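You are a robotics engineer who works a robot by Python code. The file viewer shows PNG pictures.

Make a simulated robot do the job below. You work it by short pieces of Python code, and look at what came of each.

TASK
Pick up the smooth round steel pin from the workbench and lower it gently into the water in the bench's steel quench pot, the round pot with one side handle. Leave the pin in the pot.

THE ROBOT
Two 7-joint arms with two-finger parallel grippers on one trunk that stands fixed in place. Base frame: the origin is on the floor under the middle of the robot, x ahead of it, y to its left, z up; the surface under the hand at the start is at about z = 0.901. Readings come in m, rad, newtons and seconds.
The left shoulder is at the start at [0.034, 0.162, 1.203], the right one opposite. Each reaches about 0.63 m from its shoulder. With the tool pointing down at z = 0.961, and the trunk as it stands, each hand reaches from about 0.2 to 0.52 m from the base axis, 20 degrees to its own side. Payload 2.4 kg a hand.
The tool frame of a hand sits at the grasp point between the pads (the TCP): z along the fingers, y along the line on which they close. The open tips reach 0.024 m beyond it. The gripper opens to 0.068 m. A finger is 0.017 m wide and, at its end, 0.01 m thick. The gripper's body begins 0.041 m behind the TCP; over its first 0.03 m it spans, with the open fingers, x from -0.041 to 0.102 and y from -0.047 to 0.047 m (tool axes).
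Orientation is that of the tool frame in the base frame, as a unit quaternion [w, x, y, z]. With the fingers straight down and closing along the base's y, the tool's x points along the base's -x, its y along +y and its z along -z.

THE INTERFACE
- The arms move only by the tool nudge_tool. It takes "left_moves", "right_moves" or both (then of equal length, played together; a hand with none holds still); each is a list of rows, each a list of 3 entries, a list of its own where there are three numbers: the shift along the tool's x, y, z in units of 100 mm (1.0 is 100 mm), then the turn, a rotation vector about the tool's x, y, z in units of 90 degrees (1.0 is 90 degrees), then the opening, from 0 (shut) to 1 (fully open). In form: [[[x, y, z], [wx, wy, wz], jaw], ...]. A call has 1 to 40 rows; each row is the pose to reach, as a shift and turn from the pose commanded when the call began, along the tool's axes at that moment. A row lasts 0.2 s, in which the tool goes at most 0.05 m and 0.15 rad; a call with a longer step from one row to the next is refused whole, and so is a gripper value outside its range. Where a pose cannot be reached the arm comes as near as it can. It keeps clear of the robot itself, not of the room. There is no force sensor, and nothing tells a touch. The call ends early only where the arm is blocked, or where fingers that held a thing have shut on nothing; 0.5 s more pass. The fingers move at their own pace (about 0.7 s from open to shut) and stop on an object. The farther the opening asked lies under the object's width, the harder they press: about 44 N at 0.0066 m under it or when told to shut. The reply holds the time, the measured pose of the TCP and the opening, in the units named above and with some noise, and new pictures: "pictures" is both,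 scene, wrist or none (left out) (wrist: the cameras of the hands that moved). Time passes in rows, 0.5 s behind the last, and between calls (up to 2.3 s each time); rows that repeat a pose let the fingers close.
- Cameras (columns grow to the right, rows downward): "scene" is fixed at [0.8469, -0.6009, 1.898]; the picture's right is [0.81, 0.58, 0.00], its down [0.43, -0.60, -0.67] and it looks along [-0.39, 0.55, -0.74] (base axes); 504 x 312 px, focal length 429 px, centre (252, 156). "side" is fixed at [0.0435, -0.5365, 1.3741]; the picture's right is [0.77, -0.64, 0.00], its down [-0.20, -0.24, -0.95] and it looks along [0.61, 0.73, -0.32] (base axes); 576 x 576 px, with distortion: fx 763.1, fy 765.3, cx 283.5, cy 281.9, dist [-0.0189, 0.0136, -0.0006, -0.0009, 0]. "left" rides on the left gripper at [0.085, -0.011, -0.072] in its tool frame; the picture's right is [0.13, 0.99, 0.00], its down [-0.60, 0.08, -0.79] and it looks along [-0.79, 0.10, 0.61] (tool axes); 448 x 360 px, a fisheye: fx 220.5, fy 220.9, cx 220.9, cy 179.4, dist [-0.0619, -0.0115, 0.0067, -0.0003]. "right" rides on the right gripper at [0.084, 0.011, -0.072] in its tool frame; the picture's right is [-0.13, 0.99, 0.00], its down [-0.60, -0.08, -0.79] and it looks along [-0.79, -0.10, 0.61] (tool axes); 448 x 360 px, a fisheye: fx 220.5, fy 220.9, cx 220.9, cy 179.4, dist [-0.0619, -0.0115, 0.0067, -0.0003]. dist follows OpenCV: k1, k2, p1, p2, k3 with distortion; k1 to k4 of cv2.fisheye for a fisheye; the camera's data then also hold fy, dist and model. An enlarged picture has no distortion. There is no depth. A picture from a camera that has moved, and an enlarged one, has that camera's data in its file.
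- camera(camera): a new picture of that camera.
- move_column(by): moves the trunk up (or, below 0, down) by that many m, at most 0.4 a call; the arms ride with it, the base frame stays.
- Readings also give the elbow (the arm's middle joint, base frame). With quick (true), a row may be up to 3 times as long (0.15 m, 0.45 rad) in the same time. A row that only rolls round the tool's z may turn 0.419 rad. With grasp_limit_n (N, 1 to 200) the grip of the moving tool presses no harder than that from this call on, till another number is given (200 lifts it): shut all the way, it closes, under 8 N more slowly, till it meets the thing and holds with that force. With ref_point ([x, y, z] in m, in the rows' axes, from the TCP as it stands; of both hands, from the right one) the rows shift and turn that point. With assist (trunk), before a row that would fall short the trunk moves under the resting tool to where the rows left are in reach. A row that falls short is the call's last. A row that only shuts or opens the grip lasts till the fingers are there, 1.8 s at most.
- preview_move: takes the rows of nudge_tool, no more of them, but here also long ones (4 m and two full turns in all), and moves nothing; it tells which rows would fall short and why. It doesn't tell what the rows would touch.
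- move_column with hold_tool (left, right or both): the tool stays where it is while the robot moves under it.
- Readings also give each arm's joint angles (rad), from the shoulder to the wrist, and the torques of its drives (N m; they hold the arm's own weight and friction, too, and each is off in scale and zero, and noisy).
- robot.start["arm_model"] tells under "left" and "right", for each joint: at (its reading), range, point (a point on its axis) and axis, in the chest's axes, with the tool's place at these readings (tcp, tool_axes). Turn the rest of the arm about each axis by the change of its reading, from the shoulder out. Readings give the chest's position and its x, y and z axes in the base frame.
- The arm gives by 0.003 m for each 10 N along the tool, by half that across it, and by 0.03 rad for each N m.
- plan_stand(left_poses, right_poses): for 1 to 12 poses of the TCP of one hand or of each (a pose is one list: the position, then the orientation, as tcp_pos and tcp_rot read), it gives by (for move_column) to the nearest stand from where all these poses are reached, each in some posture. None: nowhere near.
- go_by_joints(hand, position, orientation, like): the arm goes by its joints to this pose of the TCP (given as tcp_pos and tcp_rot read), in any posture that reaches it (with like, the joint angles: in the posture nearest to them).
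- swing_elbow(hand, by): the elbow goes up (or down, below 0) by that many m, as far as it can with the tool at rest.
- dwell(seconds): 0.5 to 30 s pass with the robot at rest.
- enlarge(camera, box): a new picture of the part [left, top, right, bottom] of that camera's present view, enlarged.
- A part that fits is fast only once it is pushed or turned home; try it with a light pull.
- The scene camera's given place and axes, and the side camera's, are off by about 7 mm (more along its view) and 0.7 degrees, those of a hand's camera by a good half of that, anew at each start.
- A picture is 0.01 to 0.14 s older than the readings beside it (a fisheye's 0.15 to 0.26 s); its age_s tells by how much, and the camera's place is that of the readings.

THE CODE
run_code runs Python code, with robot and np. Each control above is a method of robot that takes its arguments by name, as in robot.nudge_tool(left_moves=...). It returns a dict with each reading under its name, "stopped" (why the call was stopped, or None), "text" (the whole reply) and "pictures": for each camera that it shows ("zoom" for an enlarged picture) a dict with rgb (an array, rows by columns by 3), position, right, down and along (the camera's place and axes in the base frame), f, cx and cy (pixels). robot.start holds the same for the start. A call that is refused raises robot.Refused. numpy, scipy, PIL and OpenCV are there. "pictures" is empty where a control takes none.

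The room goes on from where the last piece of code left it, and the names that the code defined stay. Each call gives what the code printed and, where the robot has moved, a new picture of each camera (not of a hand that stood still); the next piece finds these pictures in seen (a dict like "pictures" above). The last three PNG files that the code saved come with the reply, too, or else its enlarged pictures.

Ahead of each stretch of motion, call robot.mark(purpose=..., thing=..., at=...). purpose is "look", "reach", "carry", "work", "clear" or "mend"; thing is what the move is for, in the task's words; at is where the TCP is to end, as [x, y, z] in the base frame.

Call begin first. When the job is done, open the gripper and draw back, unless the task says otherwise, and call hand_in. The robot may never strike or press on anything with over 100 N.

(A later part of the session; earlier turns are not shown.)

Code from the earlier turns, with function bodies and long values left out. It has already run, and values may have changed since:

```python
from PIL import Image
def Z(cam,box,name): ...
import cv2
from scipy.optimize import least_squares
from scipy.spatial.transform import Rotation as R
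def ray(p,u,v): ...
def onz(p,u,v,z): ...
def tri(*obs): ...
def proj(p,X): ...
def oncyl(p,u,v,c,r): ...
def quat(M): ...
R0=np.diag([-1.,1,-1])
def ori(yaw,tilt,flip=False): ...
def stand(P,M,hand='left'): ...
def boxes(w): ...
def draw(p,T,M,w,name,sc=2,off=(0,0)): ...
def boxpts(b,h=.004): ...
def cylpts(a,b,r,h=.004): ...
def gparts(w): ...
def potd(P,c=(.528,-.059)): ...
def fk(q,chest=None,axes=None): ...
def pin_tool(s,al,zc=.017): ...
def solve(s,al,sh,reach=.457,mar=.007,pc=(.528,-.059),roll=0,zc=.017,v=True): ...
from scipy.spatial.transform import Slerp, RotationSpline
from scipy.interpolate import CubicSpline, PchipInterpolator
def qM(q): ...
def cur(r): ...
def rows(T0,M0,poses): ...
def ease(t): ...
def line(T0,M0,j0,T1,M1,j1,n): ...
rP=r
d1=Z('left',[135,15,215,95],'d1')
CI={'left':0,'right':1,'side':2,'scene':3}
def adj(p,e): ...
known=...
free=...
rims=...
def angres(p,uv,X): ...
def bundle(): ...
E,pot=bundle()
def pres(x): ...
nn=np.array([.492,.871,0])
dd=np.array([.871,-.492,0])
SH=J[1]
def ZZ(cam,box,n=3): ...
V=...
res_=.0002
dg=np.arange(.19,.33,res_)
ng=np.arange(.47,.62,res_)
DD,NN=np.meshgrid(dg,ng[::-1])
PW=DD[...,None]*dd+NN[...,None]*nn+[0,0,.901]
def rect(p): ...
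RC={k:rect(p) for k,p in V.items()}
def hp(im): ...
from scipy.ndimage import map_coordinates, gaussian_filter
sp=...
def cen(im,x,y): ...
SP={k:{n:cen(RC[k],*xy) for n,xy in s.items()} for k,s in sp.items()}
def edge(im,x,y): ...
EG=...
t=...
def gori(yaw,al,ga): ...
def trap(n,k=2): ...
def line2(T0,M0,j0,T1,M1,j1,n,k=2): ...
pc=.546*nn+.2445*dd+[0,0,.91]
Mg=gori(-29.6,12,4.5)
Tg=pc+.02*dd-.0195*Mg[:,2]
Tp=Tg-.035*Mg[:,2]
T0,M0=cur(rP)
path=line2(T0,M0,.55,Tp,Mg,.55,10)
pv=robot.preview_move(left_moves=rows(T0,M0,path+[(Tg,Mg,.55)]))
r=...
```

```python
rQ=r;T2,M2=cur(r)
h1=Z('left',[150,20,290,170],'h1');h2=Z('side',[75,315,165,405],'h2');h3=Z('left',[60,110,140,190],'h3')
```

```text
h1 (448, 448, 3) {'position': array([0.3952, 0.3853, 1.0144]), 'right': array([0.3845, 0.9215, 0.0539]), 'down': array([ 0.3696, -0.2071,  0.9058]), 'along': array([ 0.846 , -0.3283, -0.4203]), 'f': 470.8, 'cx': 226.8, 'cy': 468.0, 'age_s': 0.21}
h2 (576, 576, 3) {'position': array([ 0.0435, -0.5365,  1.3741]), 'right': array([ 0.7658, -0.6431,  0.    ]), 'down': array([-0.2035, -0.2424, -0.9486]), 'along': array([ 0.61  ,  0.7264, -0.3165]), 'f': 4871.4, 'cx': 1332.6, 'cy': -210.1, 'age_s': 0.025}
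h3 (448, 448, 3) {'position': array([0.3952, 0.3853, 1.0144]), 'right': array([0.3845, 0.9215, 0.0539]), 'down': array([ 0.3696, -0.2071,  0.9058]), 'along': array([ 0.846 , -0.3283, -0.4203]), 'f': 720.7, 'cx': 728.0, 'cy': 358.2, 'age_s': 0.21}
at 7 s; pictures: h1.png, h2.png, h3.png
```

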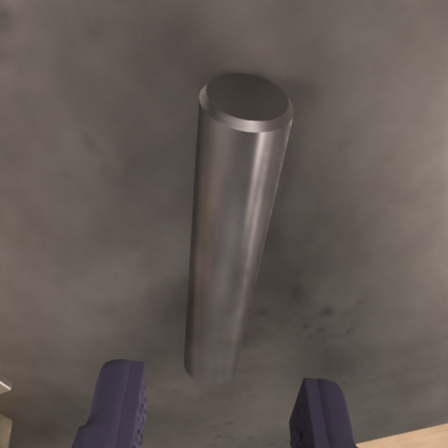

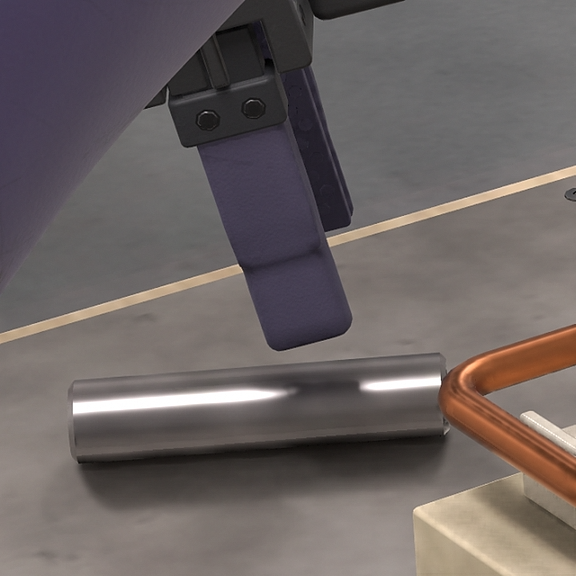

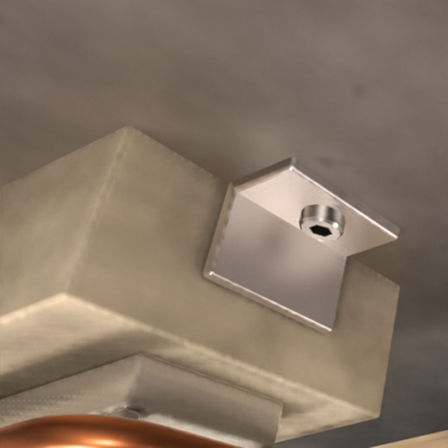

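```python
free['bb'].append(('left',h3,(128,126)));free['bt'].append(('left',h3,(66,293)));free['bc'].append(('left',h3,(292,167)))
free['ls']=[('left',h3,(321,229)),('left',d1,(246,371))]
free['pe']=[('left',h1,(246,97)),('side',h2,(70,421))]
known+=[('side',h2,(311,344),T2+M2@[0,-.028,.0235]),('left',h1,(143,363),T2+M2@[.0085,-.0191,.024]),('left',h1,(304,379),T2+M2@[.0085,.0191,.024])]
E,pot=bundle()
qa=adj(h1,E[0]);qb=adj(h2,E[2])
edges=[(qa,[(199,105),(191,240),(185,360),(293,114),(265,250),(237,368)]),(qb,[(76,380),(260,366),(440,353),(80,462),(260,448),(443,434)])]
f=least_squares(pres,[.356,.91,-.517,.009],x_scale=[.001,.001,.01,.001]);print(f.x,np.degrees(f.x[2]),f.fun)
print('n',np.array([.48,f.x[0],0])@nn,'near end d',onz(qa,246,97,.91)@dd,onz(qb,70,421,.91)@dd,'far',onz(qb,447,394,.91)@dd)
print('tri',tri((qa,246,97),(qb,70,421)))
low=lambda T,M,w:{k:round(float((g@M.T+T)[:,2].min()),4) for k,g in gparts(w).items() if k in('tip+','tip-','cam')}
print(low(Tg,Mg,.03),low(Tg,Mg,.018))
```

```text
rms 0.590780002112269 max 2.1560044793596336 
 [[ 0.0007 -0.0051  0.0031  0.0025  0.0045  0.0006]
 [ 0.0008  0.002  -0.0001  0.0009  0.0004 -0.0022]
 [-0.0053 -0.0027  0.0049 -0.0033  0.0005  0.0007]
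 [-0.0002  0.0002 -0.0072 -0.0059 -0.0019 -0.0016]] 
pot [ 0.5278 -0.0594  1.0101  0.0725] [0.0011 0.001  0.0012 0.0004] 
 [[0.4555 0.2401 0.9007]
 [0.4557 0.2399 0.9384]
 [0.4762 0.2597 0.9025]
 [0.6086 0.4289 0.9013]
 [0.4894 0.1082 0.9074]
 [0.3098 0.4303 0.9014]
 [0.4905 0.2526 0.9071]
 [0.446  0.3754 0.9099]]
[ 0.3568  0.91   -0.5101  0.0089] -29.225216454227922 [ 0.0001  0.0002 -0.0002 -0.0002  0.0003 -0.0001  0.0002  0.     -0.0003
 -0.0003 -0.0001  0.0001  0.0001]
n 0.5469576150287936 near end d 0.2035939150114149 0.20475652206096662 far 0.2849852739726469
tri (array([0.4465, 0.3753, 0.9101]), [0.0007, 0.0007])
{'tip+': 0.905, 'tip-': 0.9019, 'cam': 0.9651} {'tip+': 0.9046, 'tip-': 0.9024, 'cam': 0.9651}
at 7 s; pictures: none, as the robot has not moved
```

```python
pc=.547*nn+.2443*dd+[0,0,.91];Mg=gori(-29.3,12,4.5)
Tg=pc+.02*dd-.0197*Mg[:,2]
T0=T2-np.array([.0009,.0006,-.0002]);M0=M2
path=line(T0,M0,.55,Tg,Mg,.44,5)+[(Tg,Mg,0)]
pv=robot.preview_move(left_moves=rows(T0,M0,path));print(Tg,pv['text'])
if 'every row' in pv['text']:
    robot.mark(purpose='reach',thing='smooth round steel pin',at=Tg.tolist())
    r=robot.nudge_tool(left_moves=rows(T0,M0,path));print(r['text'])
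    k1=Z('left',[140,20,300,200],'k1');k2=Z('side',[75,325,165,415],'k2')
```

```text
[0.495  0.3471 0.9292] every row is in reach
clock: 8.7
left_tcp_pos: [0.4972, 0.3484, 0.9297]
left_tcp_rot: [0.111, 0.256, 0.96, 0.01]
left_gripper_width: 0.0171
left_joint angles: [1.56, 0.693, -1.571, 0.546, 1.658, -1.258, -0.684]
left_joint torques: [10.05, 0.74, 2.84, -0.43, -0.01, 0.24, 0.01]
left_elbow: [0.2418, 0.2944, 1.1162]
right_tcp_pos: [0.3657, -0.0907, 1.246]
right_tcp_rot: [-0.001, 0.0, 1.0, -0.002]
right_gripper_width: 0.068
right_joint angles: [2.503, 0.298, -1.833, 0.995, -0.883, 2.005, -2.398]
right_joint torques: [5.83, -0.21, 1.84, -1.05, -0.02, 0.1, -0.01]
right_elbow: [0.2028, -0.2071, 1.3076]
left joints allow a turn about the tool's z of: [2.269, -3.665]
trunk travel left (down, up): [-0.347, 0.502]
chest position: [0.0276, 0.0009, 1.1361]
chest axes: [[0.9957, -0.0001, -0.0926], [0.0, 1.0, -0.0013], [0.0926, 0.0013, 0.9957]]
k1 (448, 448, 3) {'position': array([0.4049, 0.3826, 0.9812]), 'right': array([0.3752, 0.9257, 0.0475]), 'down': array([ 0.377 , -0.1992,  0.9045]), 'along': array([ 0.8468, -0.3215, -0.4237]), 'f': 401.8, 'cx': 226.6, 'cy': 408.1, 'age_s': 0.217}
k2 (576, 576, 3) {'position': array([ 0.0435, -0.5365,  1.3741]), 'right': array([ 0.7658, -0.6431,  0.    ]), 'down': array([-0.2035, -0.2424, -0.9486]), 'along': array([ 0.61  ,  0.7264, -0.3165]), 'f': 4871.4, 'cx': 1332.6, 'cy': -273.9, 'age_s': 0.032}
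at 9 s; pictures: scene, left, side, k1.png, k2.png
```

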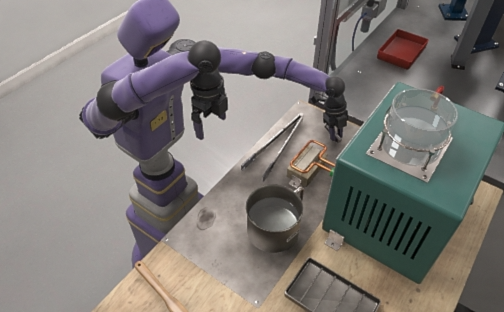

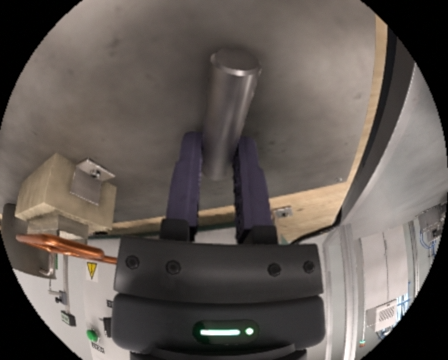

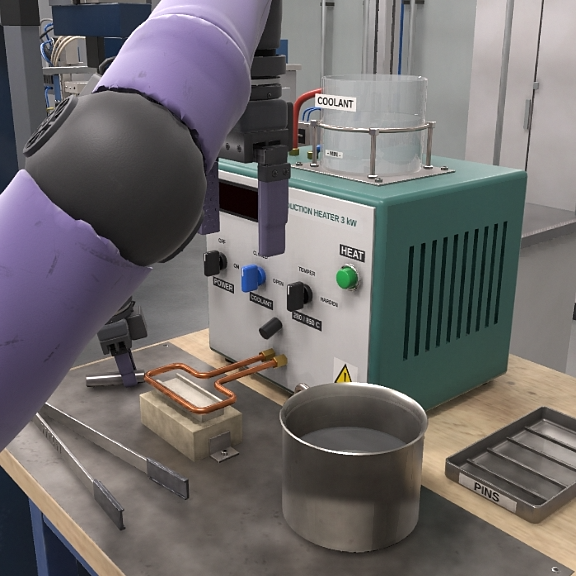

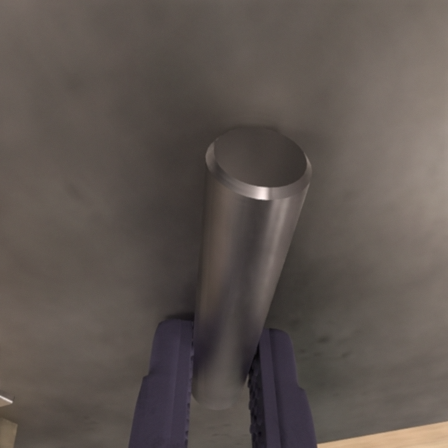

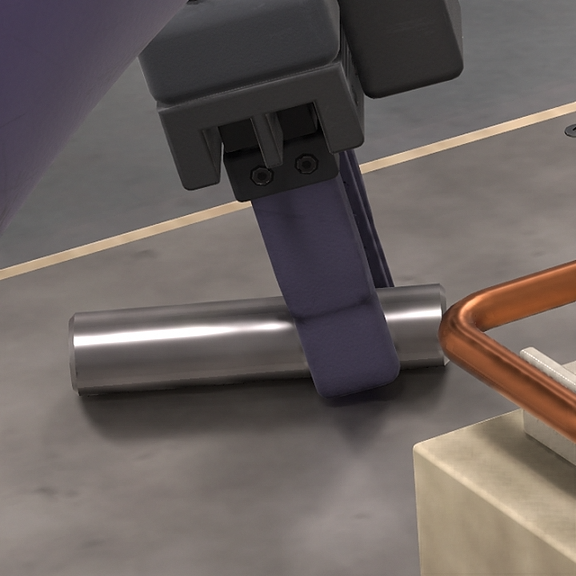

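```python
rG=r;T3,M3=cur(r)
pe=tri((adj(k1,E[0]),260,157),(adj(k2,E[2]),71,353));print(pe,'near end in tool',M3.T@(pe[0]-T3),pin_tool(.021,12,.0195))
SH=fk(np.array(r['left_joint angles']),r['chest position'],r['chest axes'])[2][1];print(SH,np.linalg.norm(T3-.166*M3[:,2]-SH))
Tr,Mr=solve(.021,12,SH,reach=.463,mar=.005,pc=tuple(pot[:2]),zc=.0195)
Th=np.array([Tr[0]-.002,Tr[1]+.003,1.066]);Mh=ori(-24,29.5)
print('hover reach',np.linalg.norm(Th-.166*Mh[:,2]-SH))
def spline(W,Ms,n,k=3):
    W=np.array(W);s=np.r_[0,np.cumsum(np.linalg.norm(np.diff(W,axis=0),axis=1))];s/=s[-1]
    f=PchipInterpolator(s,W);g=PchipInterpolator(s,[R.from_matrix(Ms[0].T@M).as_rotvec() for M in Ms])
    return [(f(e),Ms[0]@R.from_rotvec(g(e)).as_matrix(),0) for e in trap(n,k)]
T0=(T3+Tg)/2;M0=M3
path=spline([T0,T0+[-.003,-.006,.05],[.487,.285,1.04],[.487,.17,1.066],[.50,.05,1.07],Th],[M0,M0,gori(-28,13,3),ori(-26,16),ori(-25,22),Mh],19)
c_,d_=pin_tool(.021,12,.0195);PP=cylpts(c_-.04*d_,c_+.04*d_,.009);GP=np.concatenate(list(gparts(.018).values()))
for T,M,_ in path: print(T,'pin low',(PP@M.T+T)[:,2].min().round(3),'pot',potd(PP@M.T+T).min().round(3),potd(GP@M.T+T).min().round(3),'xmax',(GP@M.T+T)[:,0].max().round(3))
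pv=robot.preview_move(left_moves=rows(T0,M0,path+line(Th,Mh,0,Tr,Mr,0,8)));print(pv['text'])
```

```text
(array([0.4477, 0.3758, 0.911 ]), [0.0, 0.0]) near end in tool [ 0.0592 -0.0019  0.0064] (array([0.0205, 0.    , 0.0151]), array([-0.9781,  0.    ,  0.2079]))
[0.0413 0.1623 1.1348] 0.46362391663623315
0.021 12 1.1348185013469962 0 com 0.9363 T [ 0.5312 -0.0681  0.9588] z [ 0.4182 -0.2343 -0.8776] y [ 0.2035  0.9658 -0.1609] pitch 15.0 low 0.9177 -0.0 {'tip+': 41, 'fin+': 32, 'tip-': 27, 'fin-': 30, 'rail': 8, 'motor': 36, 'ring': 5, 'wrist': 32, 'cam': 20, 'stalk': 5}
hover reach 0.4627694128331583
[0.4957 0.3476 0.9377] pin low 0.91 pot 0.317 0.297 xmax 0.532
[0.4948 0.3462 0.9538] pin low 0.926 pot 0.315 0.296 xmax 0.531
[0.4934 0.3426 0.9756] pin low 0.948 pot 0.312 0.293 xmax 0.529
[0.4909 0.3305 1.0022] pin low 0.974 pot 0.3 0.283 xmax 0.527
[0.4881 0.307  1.0263] pin low 0.998 pot 0.276 0.266 xmax 0.524
[0.487  0.2814 1.0415] pin low 1.012 pot 0.251 0.246 xmax 0.523
[0.487  0.2539 1.0512] pin low 1.021 pot 0.224 0.221 xmax 0.523
[0.487  0.2232 1.0588] pin low 1.028 pot 0.194 0.191 xmax 0.522
[0.487  0.1915 1.064 ] pin low 1.033 pot 0.164 0.161 xmax 0.522
[0.4871 0.1608 1.0665] pin low 1.034 pot 0.135 0.131 xmax 0.521
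[0.489  0.1302 1.0681] pin low 1.035 pot 0.106 0.103 xmax 0.522
[0.4926 0.0996 1.0692] pin low 1.034 pot 0.078 0.075 xmax 0.524
[0.4971 0.069  1.0699] pin low 1.033 pot 0.053 0.051 xmax 0.527
[0.5018 0.0389 1.07  ] pin low 1.032 pot 0.037 0.035 xmax 0.531
[0.508  0.0089 1.0695] pin low 1.03 pot 0.027 0.032 xmax 0.535
[ 0.5157 -0.0208  1.0685] pin low 1.027 pot 0.017 0.034 xmax 0.541
[ 0.5222 -0.043   1.0674] pin low 1.025 pot 0.015 0.046 xmax 0.547
[ 0.5268 -0.0578  1.0665] pin low 1.023 pot 0.023 0.056 xmax 0.552
[ 0.5292 -0.0651  1.066 ] pin low 1.022 pot 0.026 0.051 xmax 0.555
every row is in reach
at 9 s; pictures: scene, side
```

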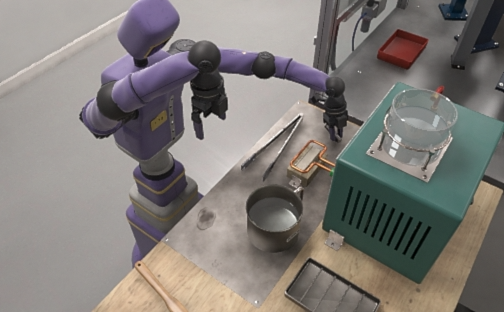

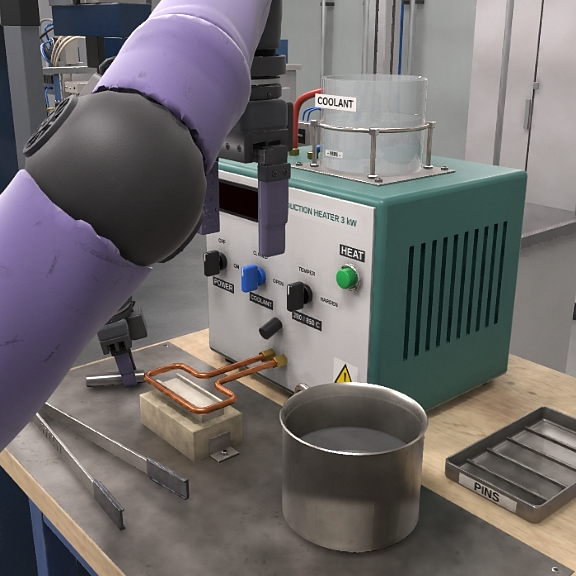

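```python
Th=np.array([.529,-.061,1.074]);Mh=ori(-24,30)
path=spline([T0,T0+[-.003,-.006,.05],[.487,.285,1.043],[.488,.17,1.074],[.505,.05,1.08],Th],[M0,M0,gori(-28,13,3),ori(-26,16),ori(-25,22),Mh],19)
pv=robot.preview_move(left_moves=rows(T0,M0,path));print(pv['text'])
if 'every row' in pv['text']:
    robot.mark(purpose='carry',thing='smooth round steel pin',at=Tr.tolist())
    r=robot.nudge_tool(left_moves=rows(T0,M0,path));print(r['text'])
    m1=Z('left',[120,10,330,200],'m1');m2=Z('side',[210,240,450,480],'m2');m3=Z('scene',[190,100,330,255],'m3')
```

```text
every row is in reach
clock: 12.9
left_tcp_pos: [0.5314, -0.0662, 1.072]
left_tcp_rot: [0.251, 0.201, 0.945, -0.052]
left_gripper_width: 0.0171
left_joint angles: [1.871, -0.202, -1.571, 0.49, 1.553, -1.23, 0.298]
left_joint torques: [11.28, 1.64, 2.84, -1.0, -0.07, 0.48, -0.04]
left_elbow: [0.2677, 0.09, 1.1796]
right_tcp_pos: [0.3646, -0.0927, 1.245]
right_tcp_rot: [-0.001, 0.0, 1.0, -0.001]
right_gripper_width: 0.068
right_joint angles: [2.506, 0.291, -1.833, 0.981, -0.881, 2.012, -2.402]
right_joint torques: [5.53, -0.13, 1.91, -1.07, -0.01, 0.08, 0.0]
right_elbow: [0.2027, -0.2079, 1.3035]
left joints allow a turn about the tool's z of: [3.142, -2.618]
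trunk travel left (down, up): [-0.347, 0.502]
chest position: [0.0288, -0.0023, 1.1325]
chest axes: [[0.9956, 0.0001, -0.094], [0.0, 1.0, 0.0009], [0.094, -0.0009, 0.9956]]
m1 (448, 448, 3) {'position': array([ 0.4273, -0.0324,  1.0929]), 'right': array([ 0.3008,  0.9517, -0.06  ]), 'down': array([0.1498, 0.0149, 0.9886]), 'along': array([ 0.9419, -0.3064, -0.1382]), 'f': 295.4, 'cx': 211.8, 'cy': 391.4, 'age_s': 0.216}
m2 (576, 576, 3) {'position': array([ 0.0435, -0.5365,  1.3741]), 'right': array([ 0.7658, -0.6431,  0.    ]), 'down': array([-0.2035, -0.2424, -0.9486]), 'along': array([ 0.61  ,  0.7264, -0.3165]), 'f': 1827.2, 'cx': 176.1, 'cy': 100.7, 'age_s': 0.031}
m3 (312, 504, 3) {'position': array([ 0.8469, -0.6009,  1.898 ]), 'right': array([0.8132, 0.582 , 0.    ]), 'down': array([ 0.43  , -0.6008, -0.6739]), 'along': array([-0.3922,  0.548 , -0.7389]), 'f': 862.7, 'cx': 235.9, 'cy': 112.7, 'age_s': 0.023}
at 13 s; pictures: scene, left, side, m1.png, m2.png, m3.png
```

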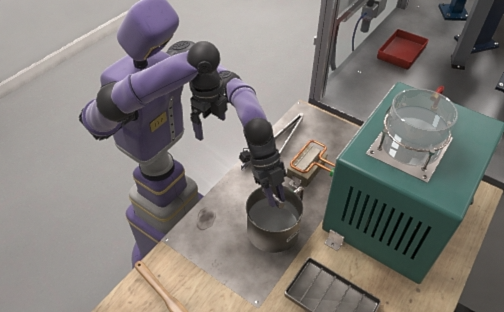

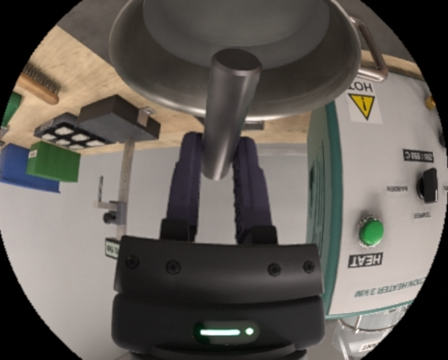

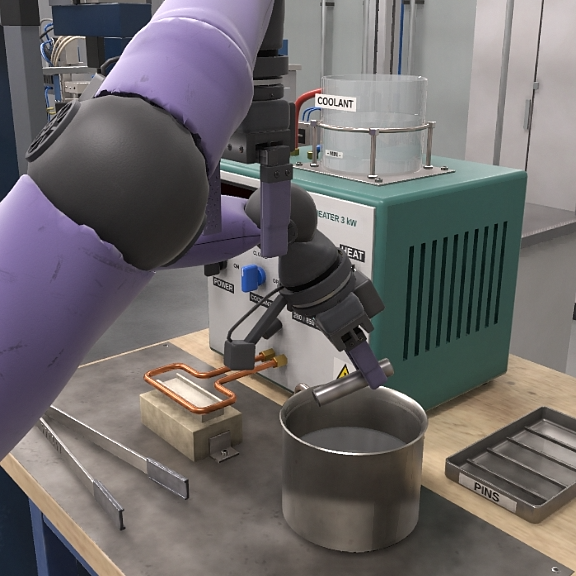

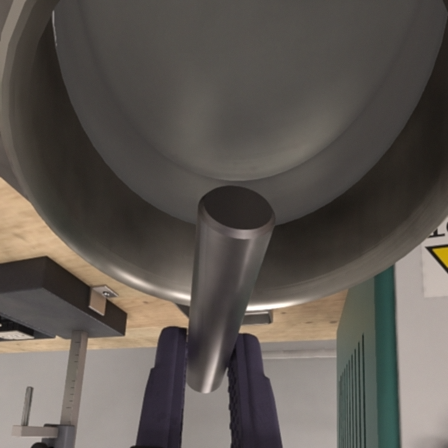

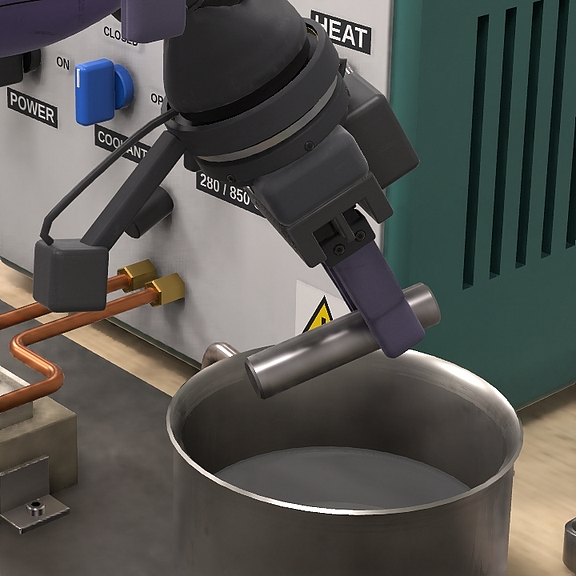

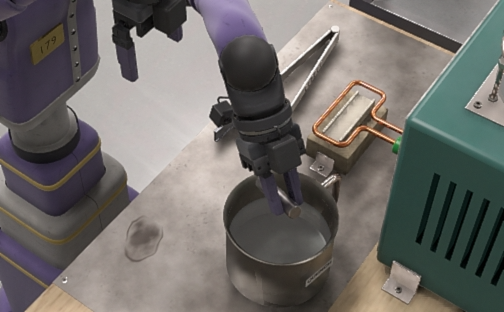

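```python
rH=r;T4,M4=cur(r);L4=seen['left']
known+=[('side',m2,(408,347),T4+M4@[0,-.0175,.0235])]
rims+=[('left',m1,[(30,202),(70,247),(120,281),(170,301),(260,310),(320,298),(380,272),(430,233)]),('left',L4,[(109,45),(114,20),(128,1),(361,50),(354,25),(335,2)])]
E,pot=bundle()
qL=adj(L4,E[0]);P=np.array([onz(qL,u,v,pot[2]) for u,v in rims[-1][2]]+[onz(adj(m1,E[0]),u,v,pot[2]) for u,v in rims[-2][2]])
f=least_squares(lambda q:np.hypot(P[:,0]-q[0],P[:,1]-q[1])-q[2],[.5,0,.07]);print('wrist only',f.x,f.fun)
def over(p,T,M,w,name,sc=2):
    im=cv2.resize(p['rgb'].copy(),None,fx=sc,fy=sc,interpolation=cv2.INTER_CUBIC);im=(255*(im/255.)**.6).astype(np.uint8)
    for k,g in list(gparts(w).items())+[('pin',PP)]:
        uv=(proj(p,g@M.T+T)*sc).astype(np.int32);cv2.polylines(im,[cv2.convexHull(uv)],True,(0,255,0),1)
    t=np.linspace(0,6.283,100);uv=proj(p,np.c_[pot[0]+pot[3]*np.cos(t),pot[1]+pot[3]*np.sin(t),0*t+pot[2]])*sc
    cv2.polylines(im,[uv.astype(np.int32)],True,(255,0,0),1);Image.fromarray(im).save(name+'.png')
m4=robot.enlarge(camera='right',box=[195,35,315,155])['pictures']['zoom']
m5=robot.enlarge(camera='scene',box=[225,125,315,235])['pictures']['zoom']
over(adj(m2,E[2]),T4,M4,.017,'v1');over(adj(m4,E[1]),T4,M4,.017,'v2');over(adj(m5,E[3]),T4,M4,.017,'v3',3)
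```

```text
rms 0.5746845330601731 max 2.132331944947889 
 [[ 0.0008 -0.005   0.0029  0.0025  0.0041 -0.0002]
 [ 0.0006  0.0022 -0.0003  0.0007  0.0004 -0.0024]
 [-0.0049 -0.0028  0.0052 -0.0031 -0.0001 -0.0005]
 [-0.0003  0.0002 -0.0068 -0.0058 -0.0019 -0.0011]] 
pot [ 0.5276 -0.0597  1.0107  0.0725] [0.0009 0.0006 0.0007 0.0004] 
 [[0.4554 0.2399 0.9007]
 [0.4556 0.2397 0.9385]
 [0.4761 0.2596 0.9025]
 [0.6087 0.429  0.9013]
 [0.4893 0.1078 0.9079]
 [0.3097 0.4303 0.9014]
 [0.4904 0.2524 0.9072]
 [0.4459 0.3754 0.9098]]
wrist only [ 0.5276 -0.0597  0.0726] [-0.0003  0.0006  0.0004  0.0001  0.0006 -0.     -0.0002 -0.0007 -0.0007
  0.0005  0.0015 -0.0003 -0.0005 -0.001 ]
at 13 s; pictures: v1.png, v2.png, v3.png
```

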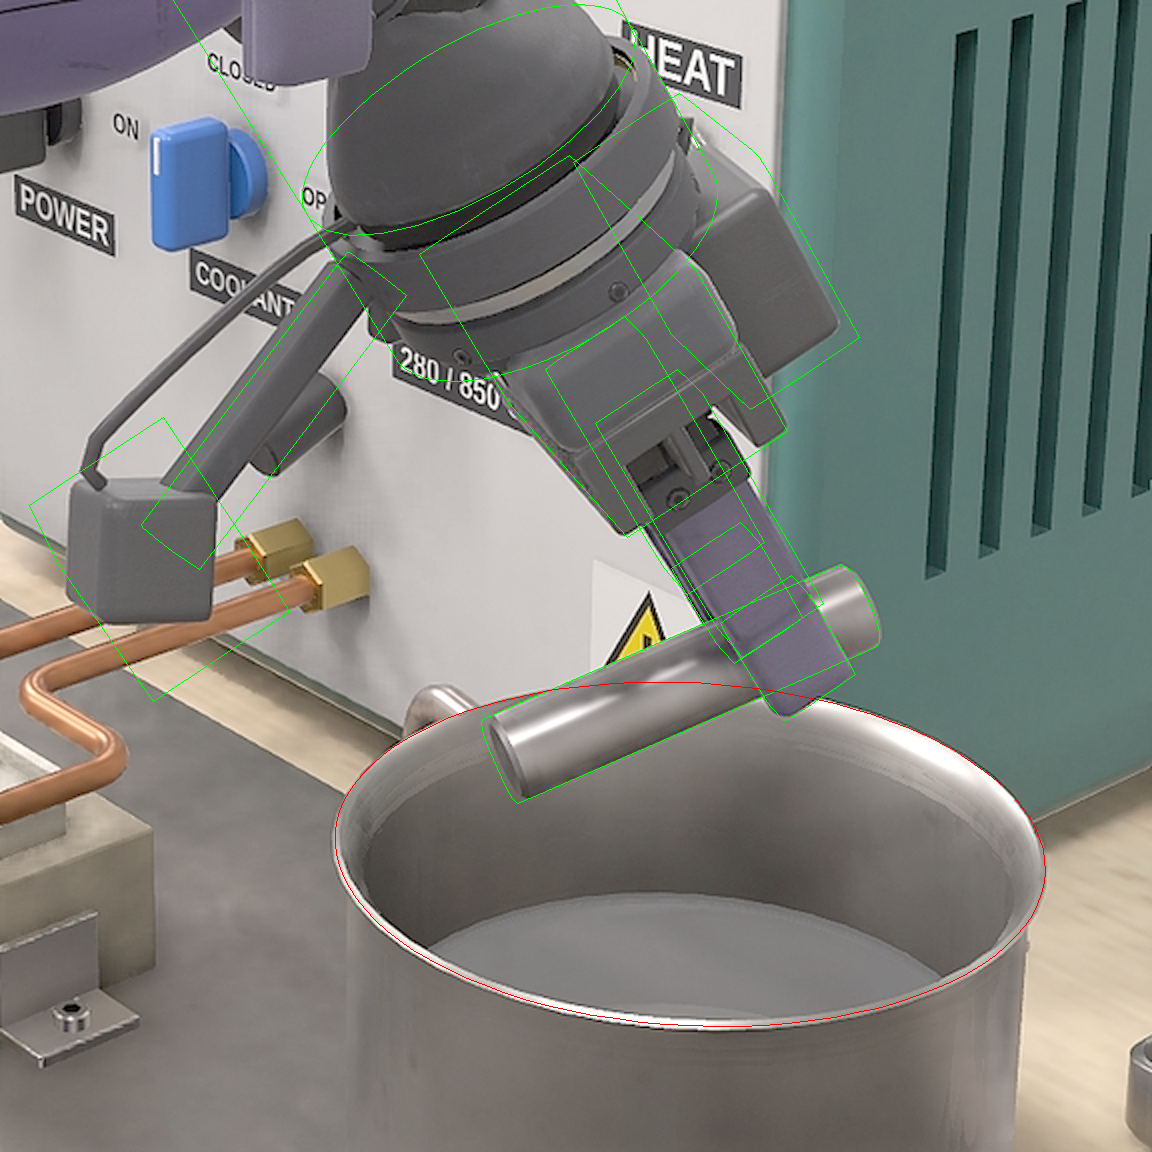

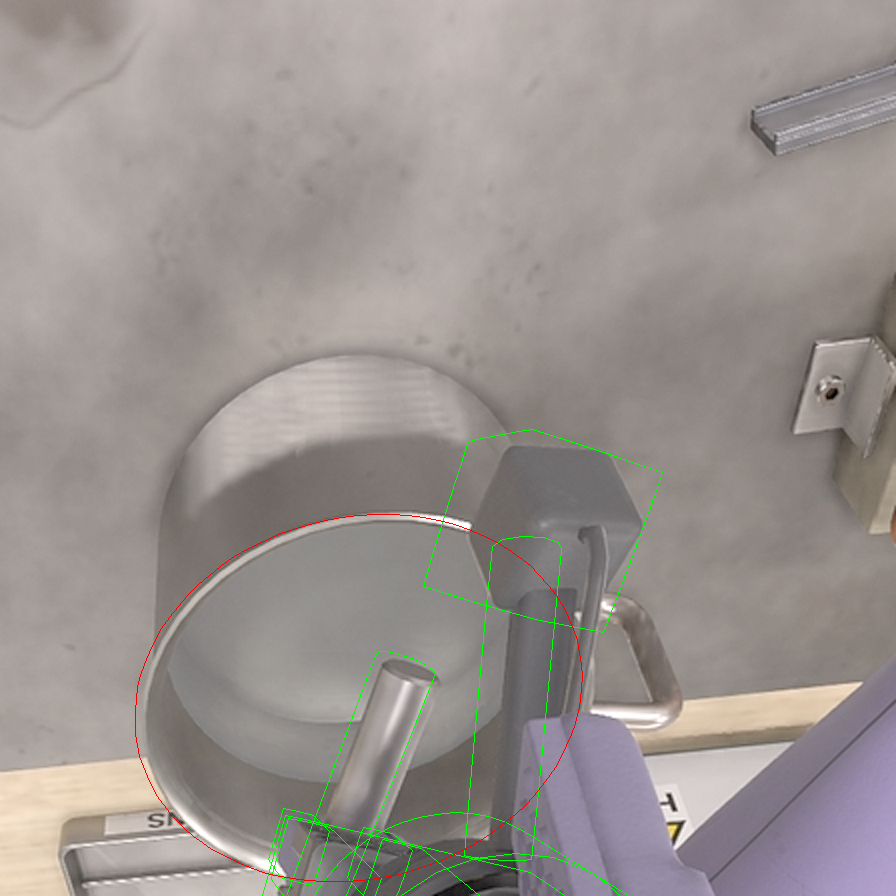

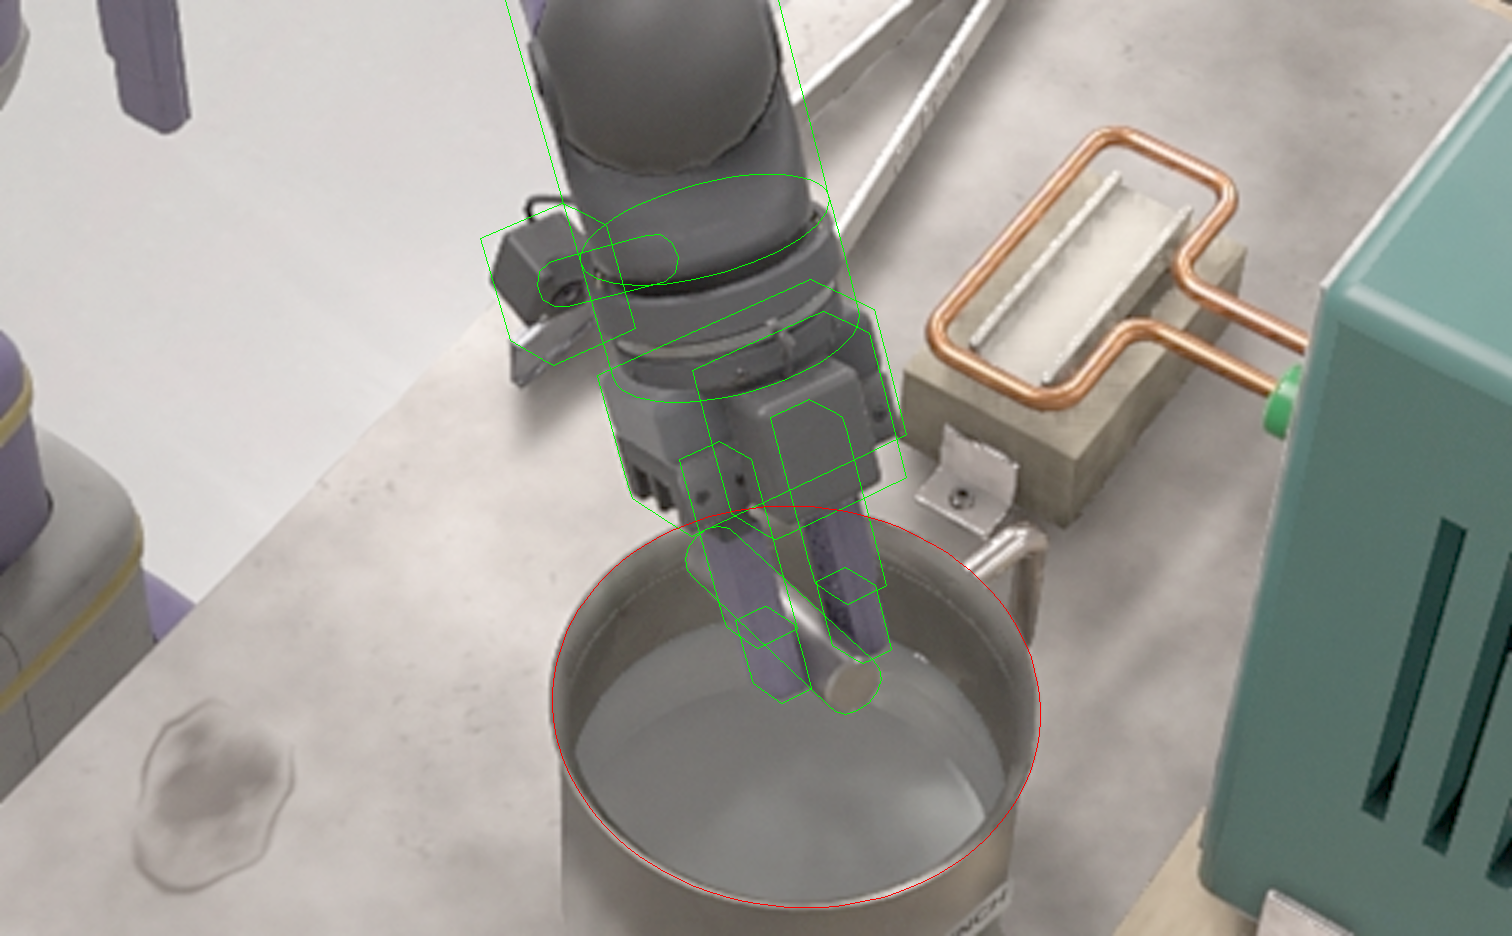

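```python
G=gparts(.028)
G['ring']=cylpts([0,0,-.076],[0,0,-.095],.031);G['ring2']=cylpts([0,0,-.094],[0,0,-.112],.034)
G['stalk']=cylpts([.031,-.003,-.102],[.09,-.011,-.083],.0065)
G['rail']=boxpts([(-.017,.017),(-.034,.034),(-.077,-.041)])
GP=np.concatenate(list(G.values()));PC=tuple(pot[:2])
SH=fk(np.array(rH['left_joint angles']),rH['chest position'],rH['chest axes'])[2][1];print(SH,np.linalg.norm(T4-.166*M4[:,2]-SH))
for reach in (.463,.465):
    Tr,Mr=solve(.020,12,SH,reach=reach,mar=.005,pc=PC,zc=.0195)
    path=line2(T4,M4,0,Tr,Mr,0,12)
    print([(round(1e3*potd(PP@M.T+T,PC).min()),round(1e3*potd(GP@M.T+T,PC).min())) for T,M,_ in path],'rail low',(G['rail']@Mr.T+Tr)[:,2].min())
    print(robot.preview_move(left_moves=rows(T4,M4,path))['text'])
```

```text
[0.0426 0.1591 1.1315] 0.46377919814029095
0.02 12 1.1315486649860138 0 com 0.9281 T [ 0.5282 -0.0622  0.9503] z [ 0.3896 -0.1878 -0.9016] y [ 0.3182  0.9462 -0.0596] pitch 13.4 low 0.9106 -0.0 {'tip+': 39, 'fin+': 28, 'tip-': 34, 'fin-': 28, 'rail': 9, 'motor': 37, 'ring': 5, 'wrist': 28, 'cam': 23, 'stalk': 5, 'ring2': 8}
[(29, 48), (25, 43), (21, 36), (20, 32), (19, 31), (19, 28), (18, 23), (17, 21), (17, 17), (16, 10), (16, 7), (15, 5)] rail low 0.9779732902392552
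every row is in reach
0.02 12 1.1315486649860138 0 com 0.9268 T [ 0.5263 -0.0634  0.9487] z [ 0.3668 -0.1908 -0.9105] y [ 0.3456  0.9366 -0.057 ] pitch 12.2 low 0.91 -0.0 {'tip+': 42, 'fin+': 29, 'tip-': 34, 'fin-': 27, 'rail': 9, 'motor': 37, 'ring': 5, 'wrist': 28, 'cam': 24, 'stalk': 5, 'ring2': 8}
[(29, 48), (25, 43), (21, 36), (19, 31), (18, 31), (18, 29), (17, 23), (16, 20), (15, 16), (14, 10), (14, 6), (13, 5)] rail low 0.9771755683792801
every row is in reach
at 13 s; pictures: scene, side
```

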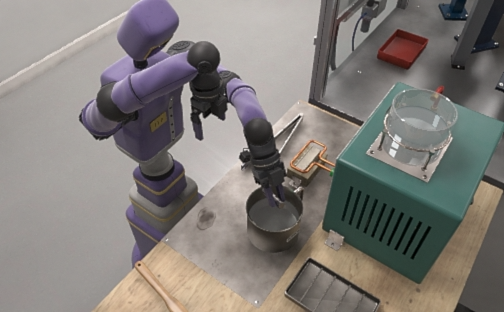

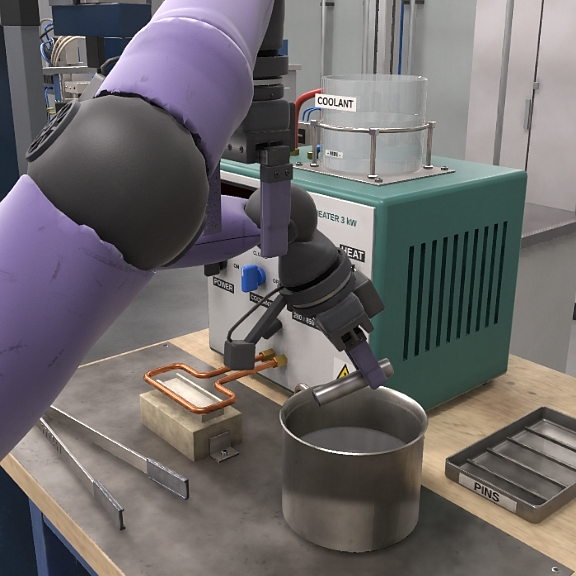

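```python
Tr,Mr=solve(.020,12,SH,reach=.4635,mar=.005,pc=PC,zc=.0195)
v=np.array([5,10,14,15,13,10,8,7,7,7,7,6,5,4,2.5,1.]);e=np.cumsum(v)/v.sum()
sl=Slerp([0,1],R.from_matrix([M4,Mr]))
path=[(T4+(Tr-T4)*k,sl(min(k,1)).as_matrix(),0) for k in e]
robot.mark(purpose='carry',thing='smooth round steel pin',at=Tr.tolist())
r=robot.nudge_tool(left_moves=rows(T4,M4,path));print(r['text'])
rD=r;T5,M5=cur(r)
print('pin low',(PP@M5.T+T5)[:,2].min(),{k:round(1e3*potd(g@M5.T+T5,PC).min(),1) for k,g in G.items()})
n1=robot.enlarge(camera='side',box=[215,330,445,560])['pictures']['zoom'];n2=robot.enlarge(camera='scene',box=[230,155,320,255])['pictures']['zoom']
over(adj(n1,E[2]),T5,M5,.017,'w1');over(adj(n2,E[3]),T5,M5,.017,'w2',2)
```

```text
0.02 12 1.1315486649860138 0 com 0.9278 T [ 0.5276 -0.0629  0.9499] z [ 0.3811 -0.1952 -0.9037] y [ 0.3378  0.9393 -0.0604] pitch 13.1 low 0.9104 -0.0 {'tip+': 40, 'fin+': 28, 'tip-': 34, 'fin-': 28, 'rail': 9, 'motor': 38, 'ring': 5, 'wrist': 28, 'cam': 23, 'stalk': 5, 'ring2': 8}
clock: 16.7
left_tcp_pos: [0.5275, -0.0636, 0.9491]
left_tcp_rot: [0.208, 0.159, 0.963, -0.067]
left_gripper_width: 0.0171
left_joint angles: [1.595, -0.201, -1.599, 0.483, 1.45, -1.075, 0.387]
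left_joint torques: [11.15, 0.02, 2.77, -0.62, -0.09, 0.39, -0.02]
left_elbow: [0.2701, 0.0876, 1.1181]
right_tcp_pos: [0.3646, -0.093, 1.245]
right_tcp_rot: [-0.001, 0.0, 1.0, -0.001]
right_gripper_width: 0.068
right_joint angles: [2.506, 0.291, -1.833, 0.983, -0.883, 2.012, -2.402]
right_joint torques: [5.68, 0.21, 1.87, -1.09, -0.04, 0.12, -0.04]
right_elbow: [0.2027, -0.2079, 1.3035]
left joints allow a turn about the tool's z of: [3.316, -2.618]
trunk travel left (down, up): [-0.347, 0.502]
chest position: [0.0288, -0.0022, 1.1325]
chest axes: [[0.9956, 0.0001, -0.094], [0.0, 1.0, 0.0009], [0.094, -0.0009, 0.9956]]
pin low 0.9090231364176758 {'tip+': np.float64(40.5), 'fin+': np.float64(29.0), 'tip-': np.float64(32.9), 'fin-': np.float64(27.5), 'rail': np.float64(9.6), 'motor': np.float64(37.6), 'ring': np.float64(4.8), 'wrist': np.float64(27.0), 'cam': np.float64(23.2), 'stalk': np.float64(4.3), 'ring2': np.float64(7.6)}
at 17 s; pictures: scene, left, side, w1.png, w2.png
```

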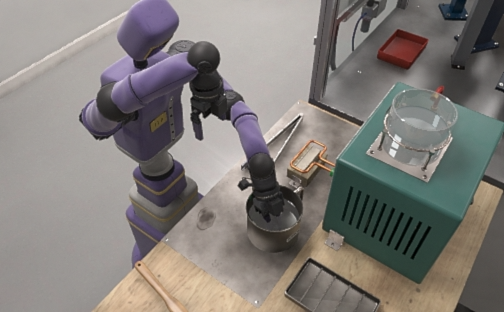

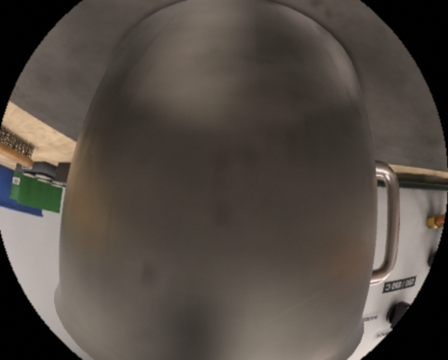

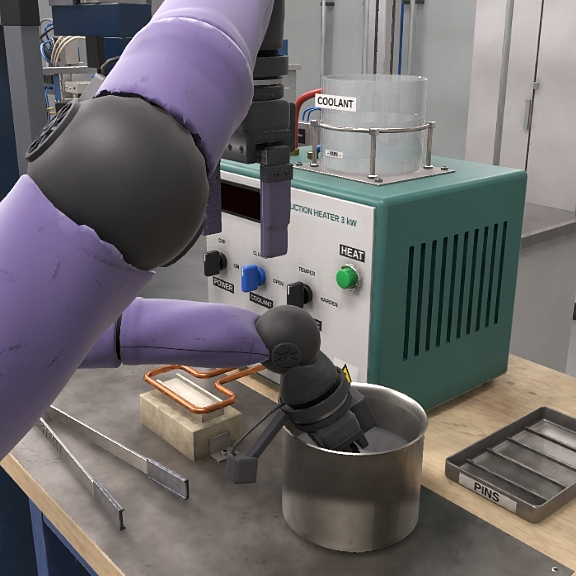

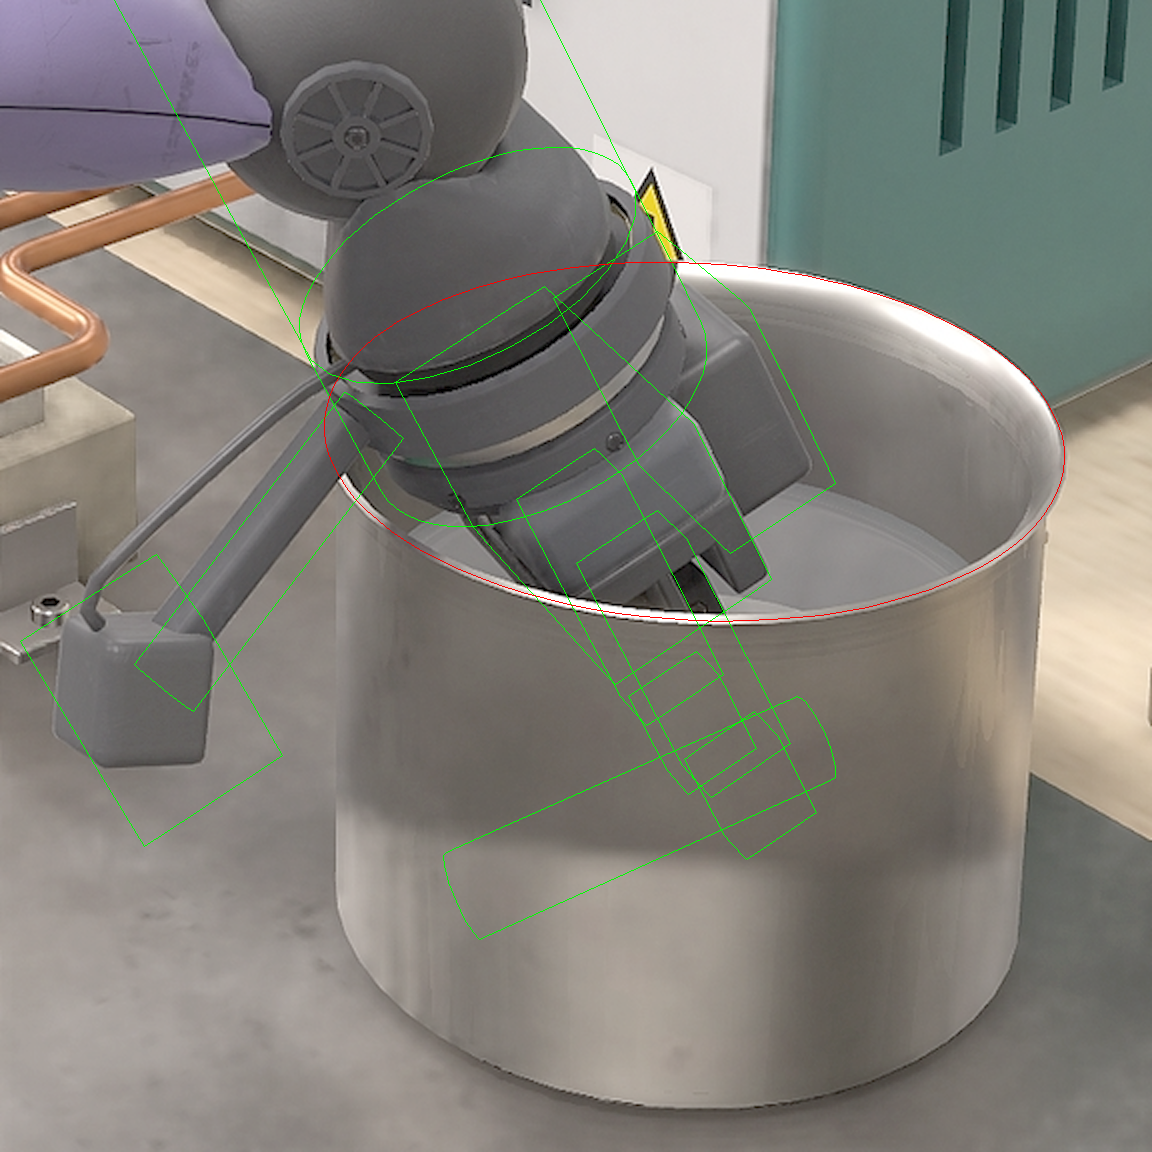

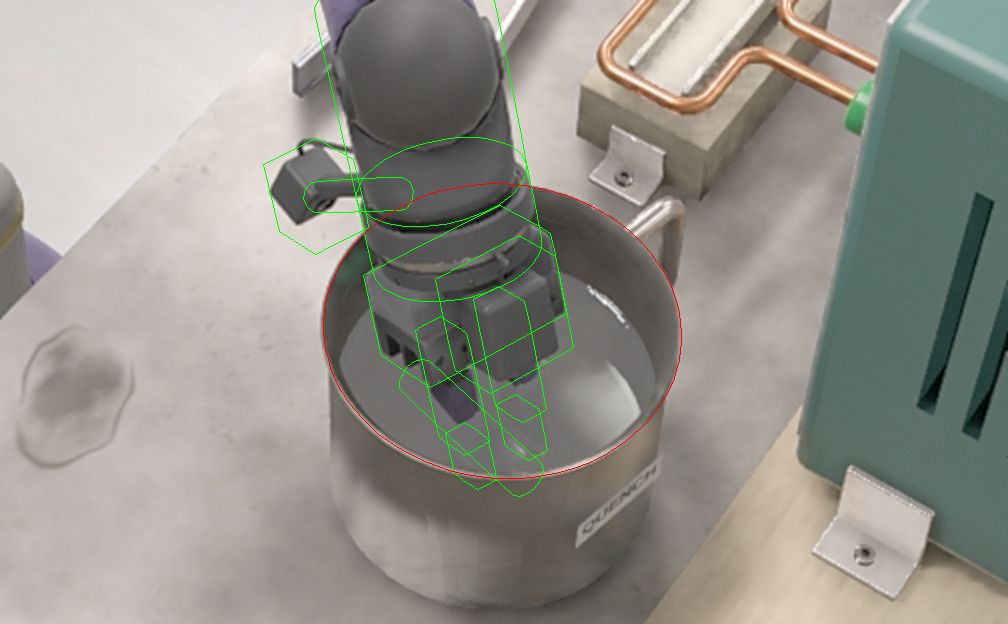

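```python
Te=np.array([.485,.06,1.115])
out=spline([T5,T5+[.002,0,.05],[.524,-.052,1.055],[.505,-.005,1.098],Te],[M5,M5,ori(-24,27),ori(-22,23),ori(-18,18)],13)
js=[.42]*5+[.5,.6,.7,.8,.9,1,1,1]
path=[(T5,M5,.32),(T5,M5,.42)]+[(T,M,j) for (T,M,_),j in zip(out,js)]
cl=[round(1e3*potd(GP@M.T+T,PC).min()) for T,M,_ in path];print(cl)
pv=robot.preview_move(left_moves=rows(T5,M5,path));print(pv['text'])
if 'every row' in pv['text'] and min(cl)>=4:
    robot.mark(purpose='clear',thing='smooth round steel pin',at=Te.tolist())
    r=robot.nudge_tool(left_moves=rows(T5,M5,path));print(r['text'])
    p1=Z('right',[200,55,310,165],'p1');p2=Z('scene',[235,170,315,260],'p2');p3=Z('side',[260,370,450,560],'p3')
```

```text
[4, 4, 8, 15, 21, 30, 38, 42, 45, 54, 64, 71, 78, 83, 86]
every row is in reach
clock: 21.4
left_tcp_pos: [0.4787, 0.0637, 1.1177]
left_tcp_rot: [0.159, 0.158, 0.974, -0.024]
left_gripper_width: 0.0679
left_joint angles: [2.035, 0.346, -1.599, 1.141, 1.695, -1.52, 0.489]
left_joint torques: [9.85, 0.09, 4.23, -1.69, -0.15, 0.2, 0.01]
left_elbow: [0.2618, 0.2176, 1.2166]
right_tcp_pos: [0.3655, -0.0921, 1.2468]
right_tcp_rot: [-0.001, 0.0, 1.0, -0.001]
right_gripper_width: 0.068
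right_joint angles: [2.505, 0.293, -1.833, 0.984, -0.883, 2.011, -2.402]
right_joint torques: [5.82, 0.15, 1.99, -1.16, 0.01, 0.09, -0.02]
right_elbow: [0.2027, -0.2079, 1.3035]
left joints allow a turn about the tool's z of: [3.316, -2.618]
trunk travel left (down, up): [-0.347, 0.502]
chest position: [0.0277, -0.0013, 1.1342]
chest axes: [[0.9956, 0.0, -0.0933], [0.0, 1.0, 0.0], [0.0933, 0.0, 0.9956]]
p1 (448, 448, 3) {'position': array([ 0.2824, -0.0809,  1.3191]), 'right': array([ 0.1303,  0.9915, -0.0004]), 'down': array([ 0.6052, -0.0792,  0.7921]), 'along': array([ 0.7853, -0.1034, -0.6105]), 'f': 696.3, 'cx': 85.0, 'cy': 493.6, 'age_s': 0.239}
p2 (312, 504, 3) {'position': array([ 0.8469, -0.6009,  1.898 ]), 'right': array([0.8132, 0.582 , 0.    ]), 'down': array([ 0.43  , -0.6008, -0.6739]), 'along': array([-0.3922,  0.548 , -0.7389]), 'f': 1485.8, 'cx': 172.3, 'cy': -48.5, 'age_s': 0.021}
p3 (576, 576, 3) {'position': array([ 0.0435, -0.5365,  1.3741]), 'right': array([ 0.7658, -0.6431,  0.    ]), 'down': array([-0.2035, -0.2424, -0.9486]), 'along': array([ 0.61  ,  0.7264, -0.3165]), 'f': 2304.0, 'cx': 70.9, 'cy': -265.1, 'age_s': 0.029}
at 21 s; pictures: scene, left, side, p1.png, p2.png, p3.png
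```

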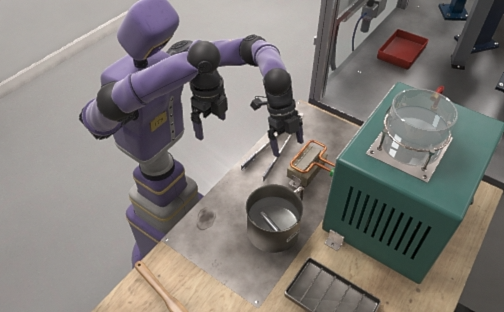

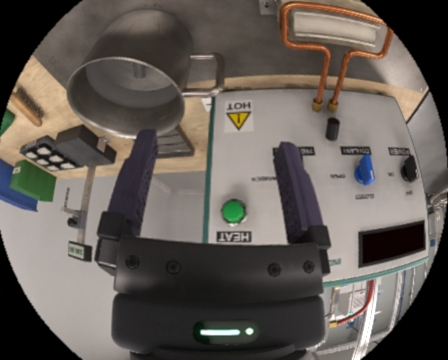

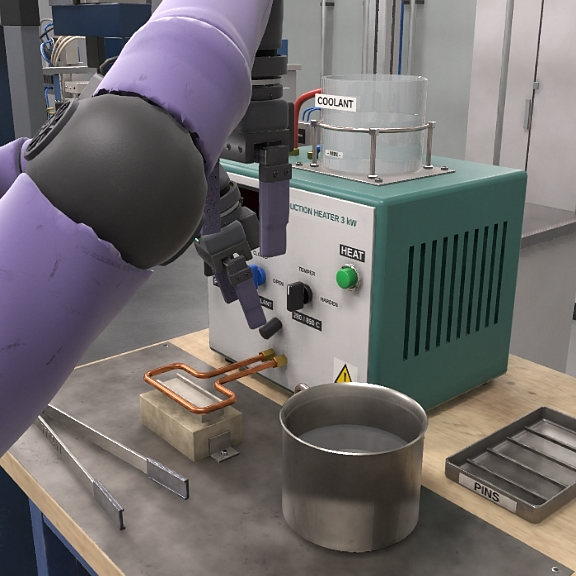

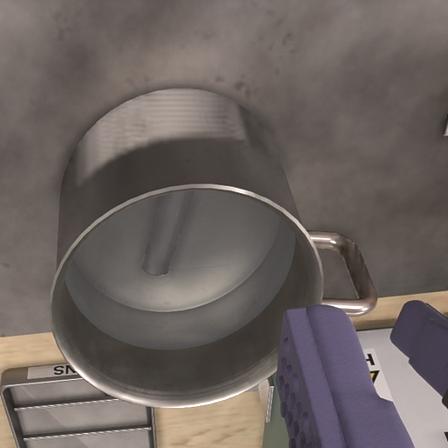

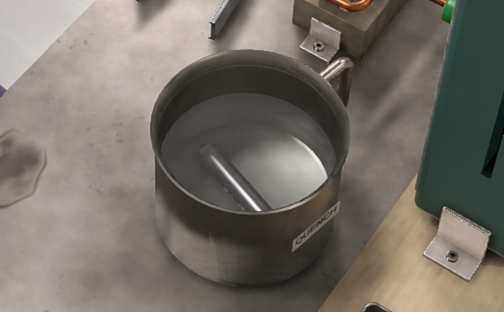

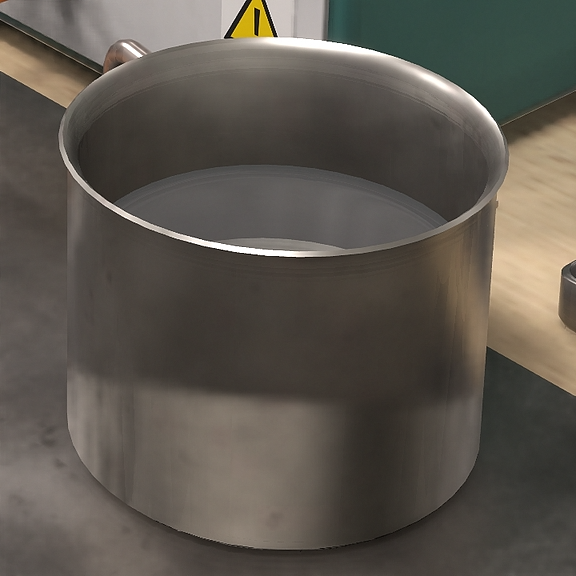

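Request:
hand_in()

```text
Handed in.
```

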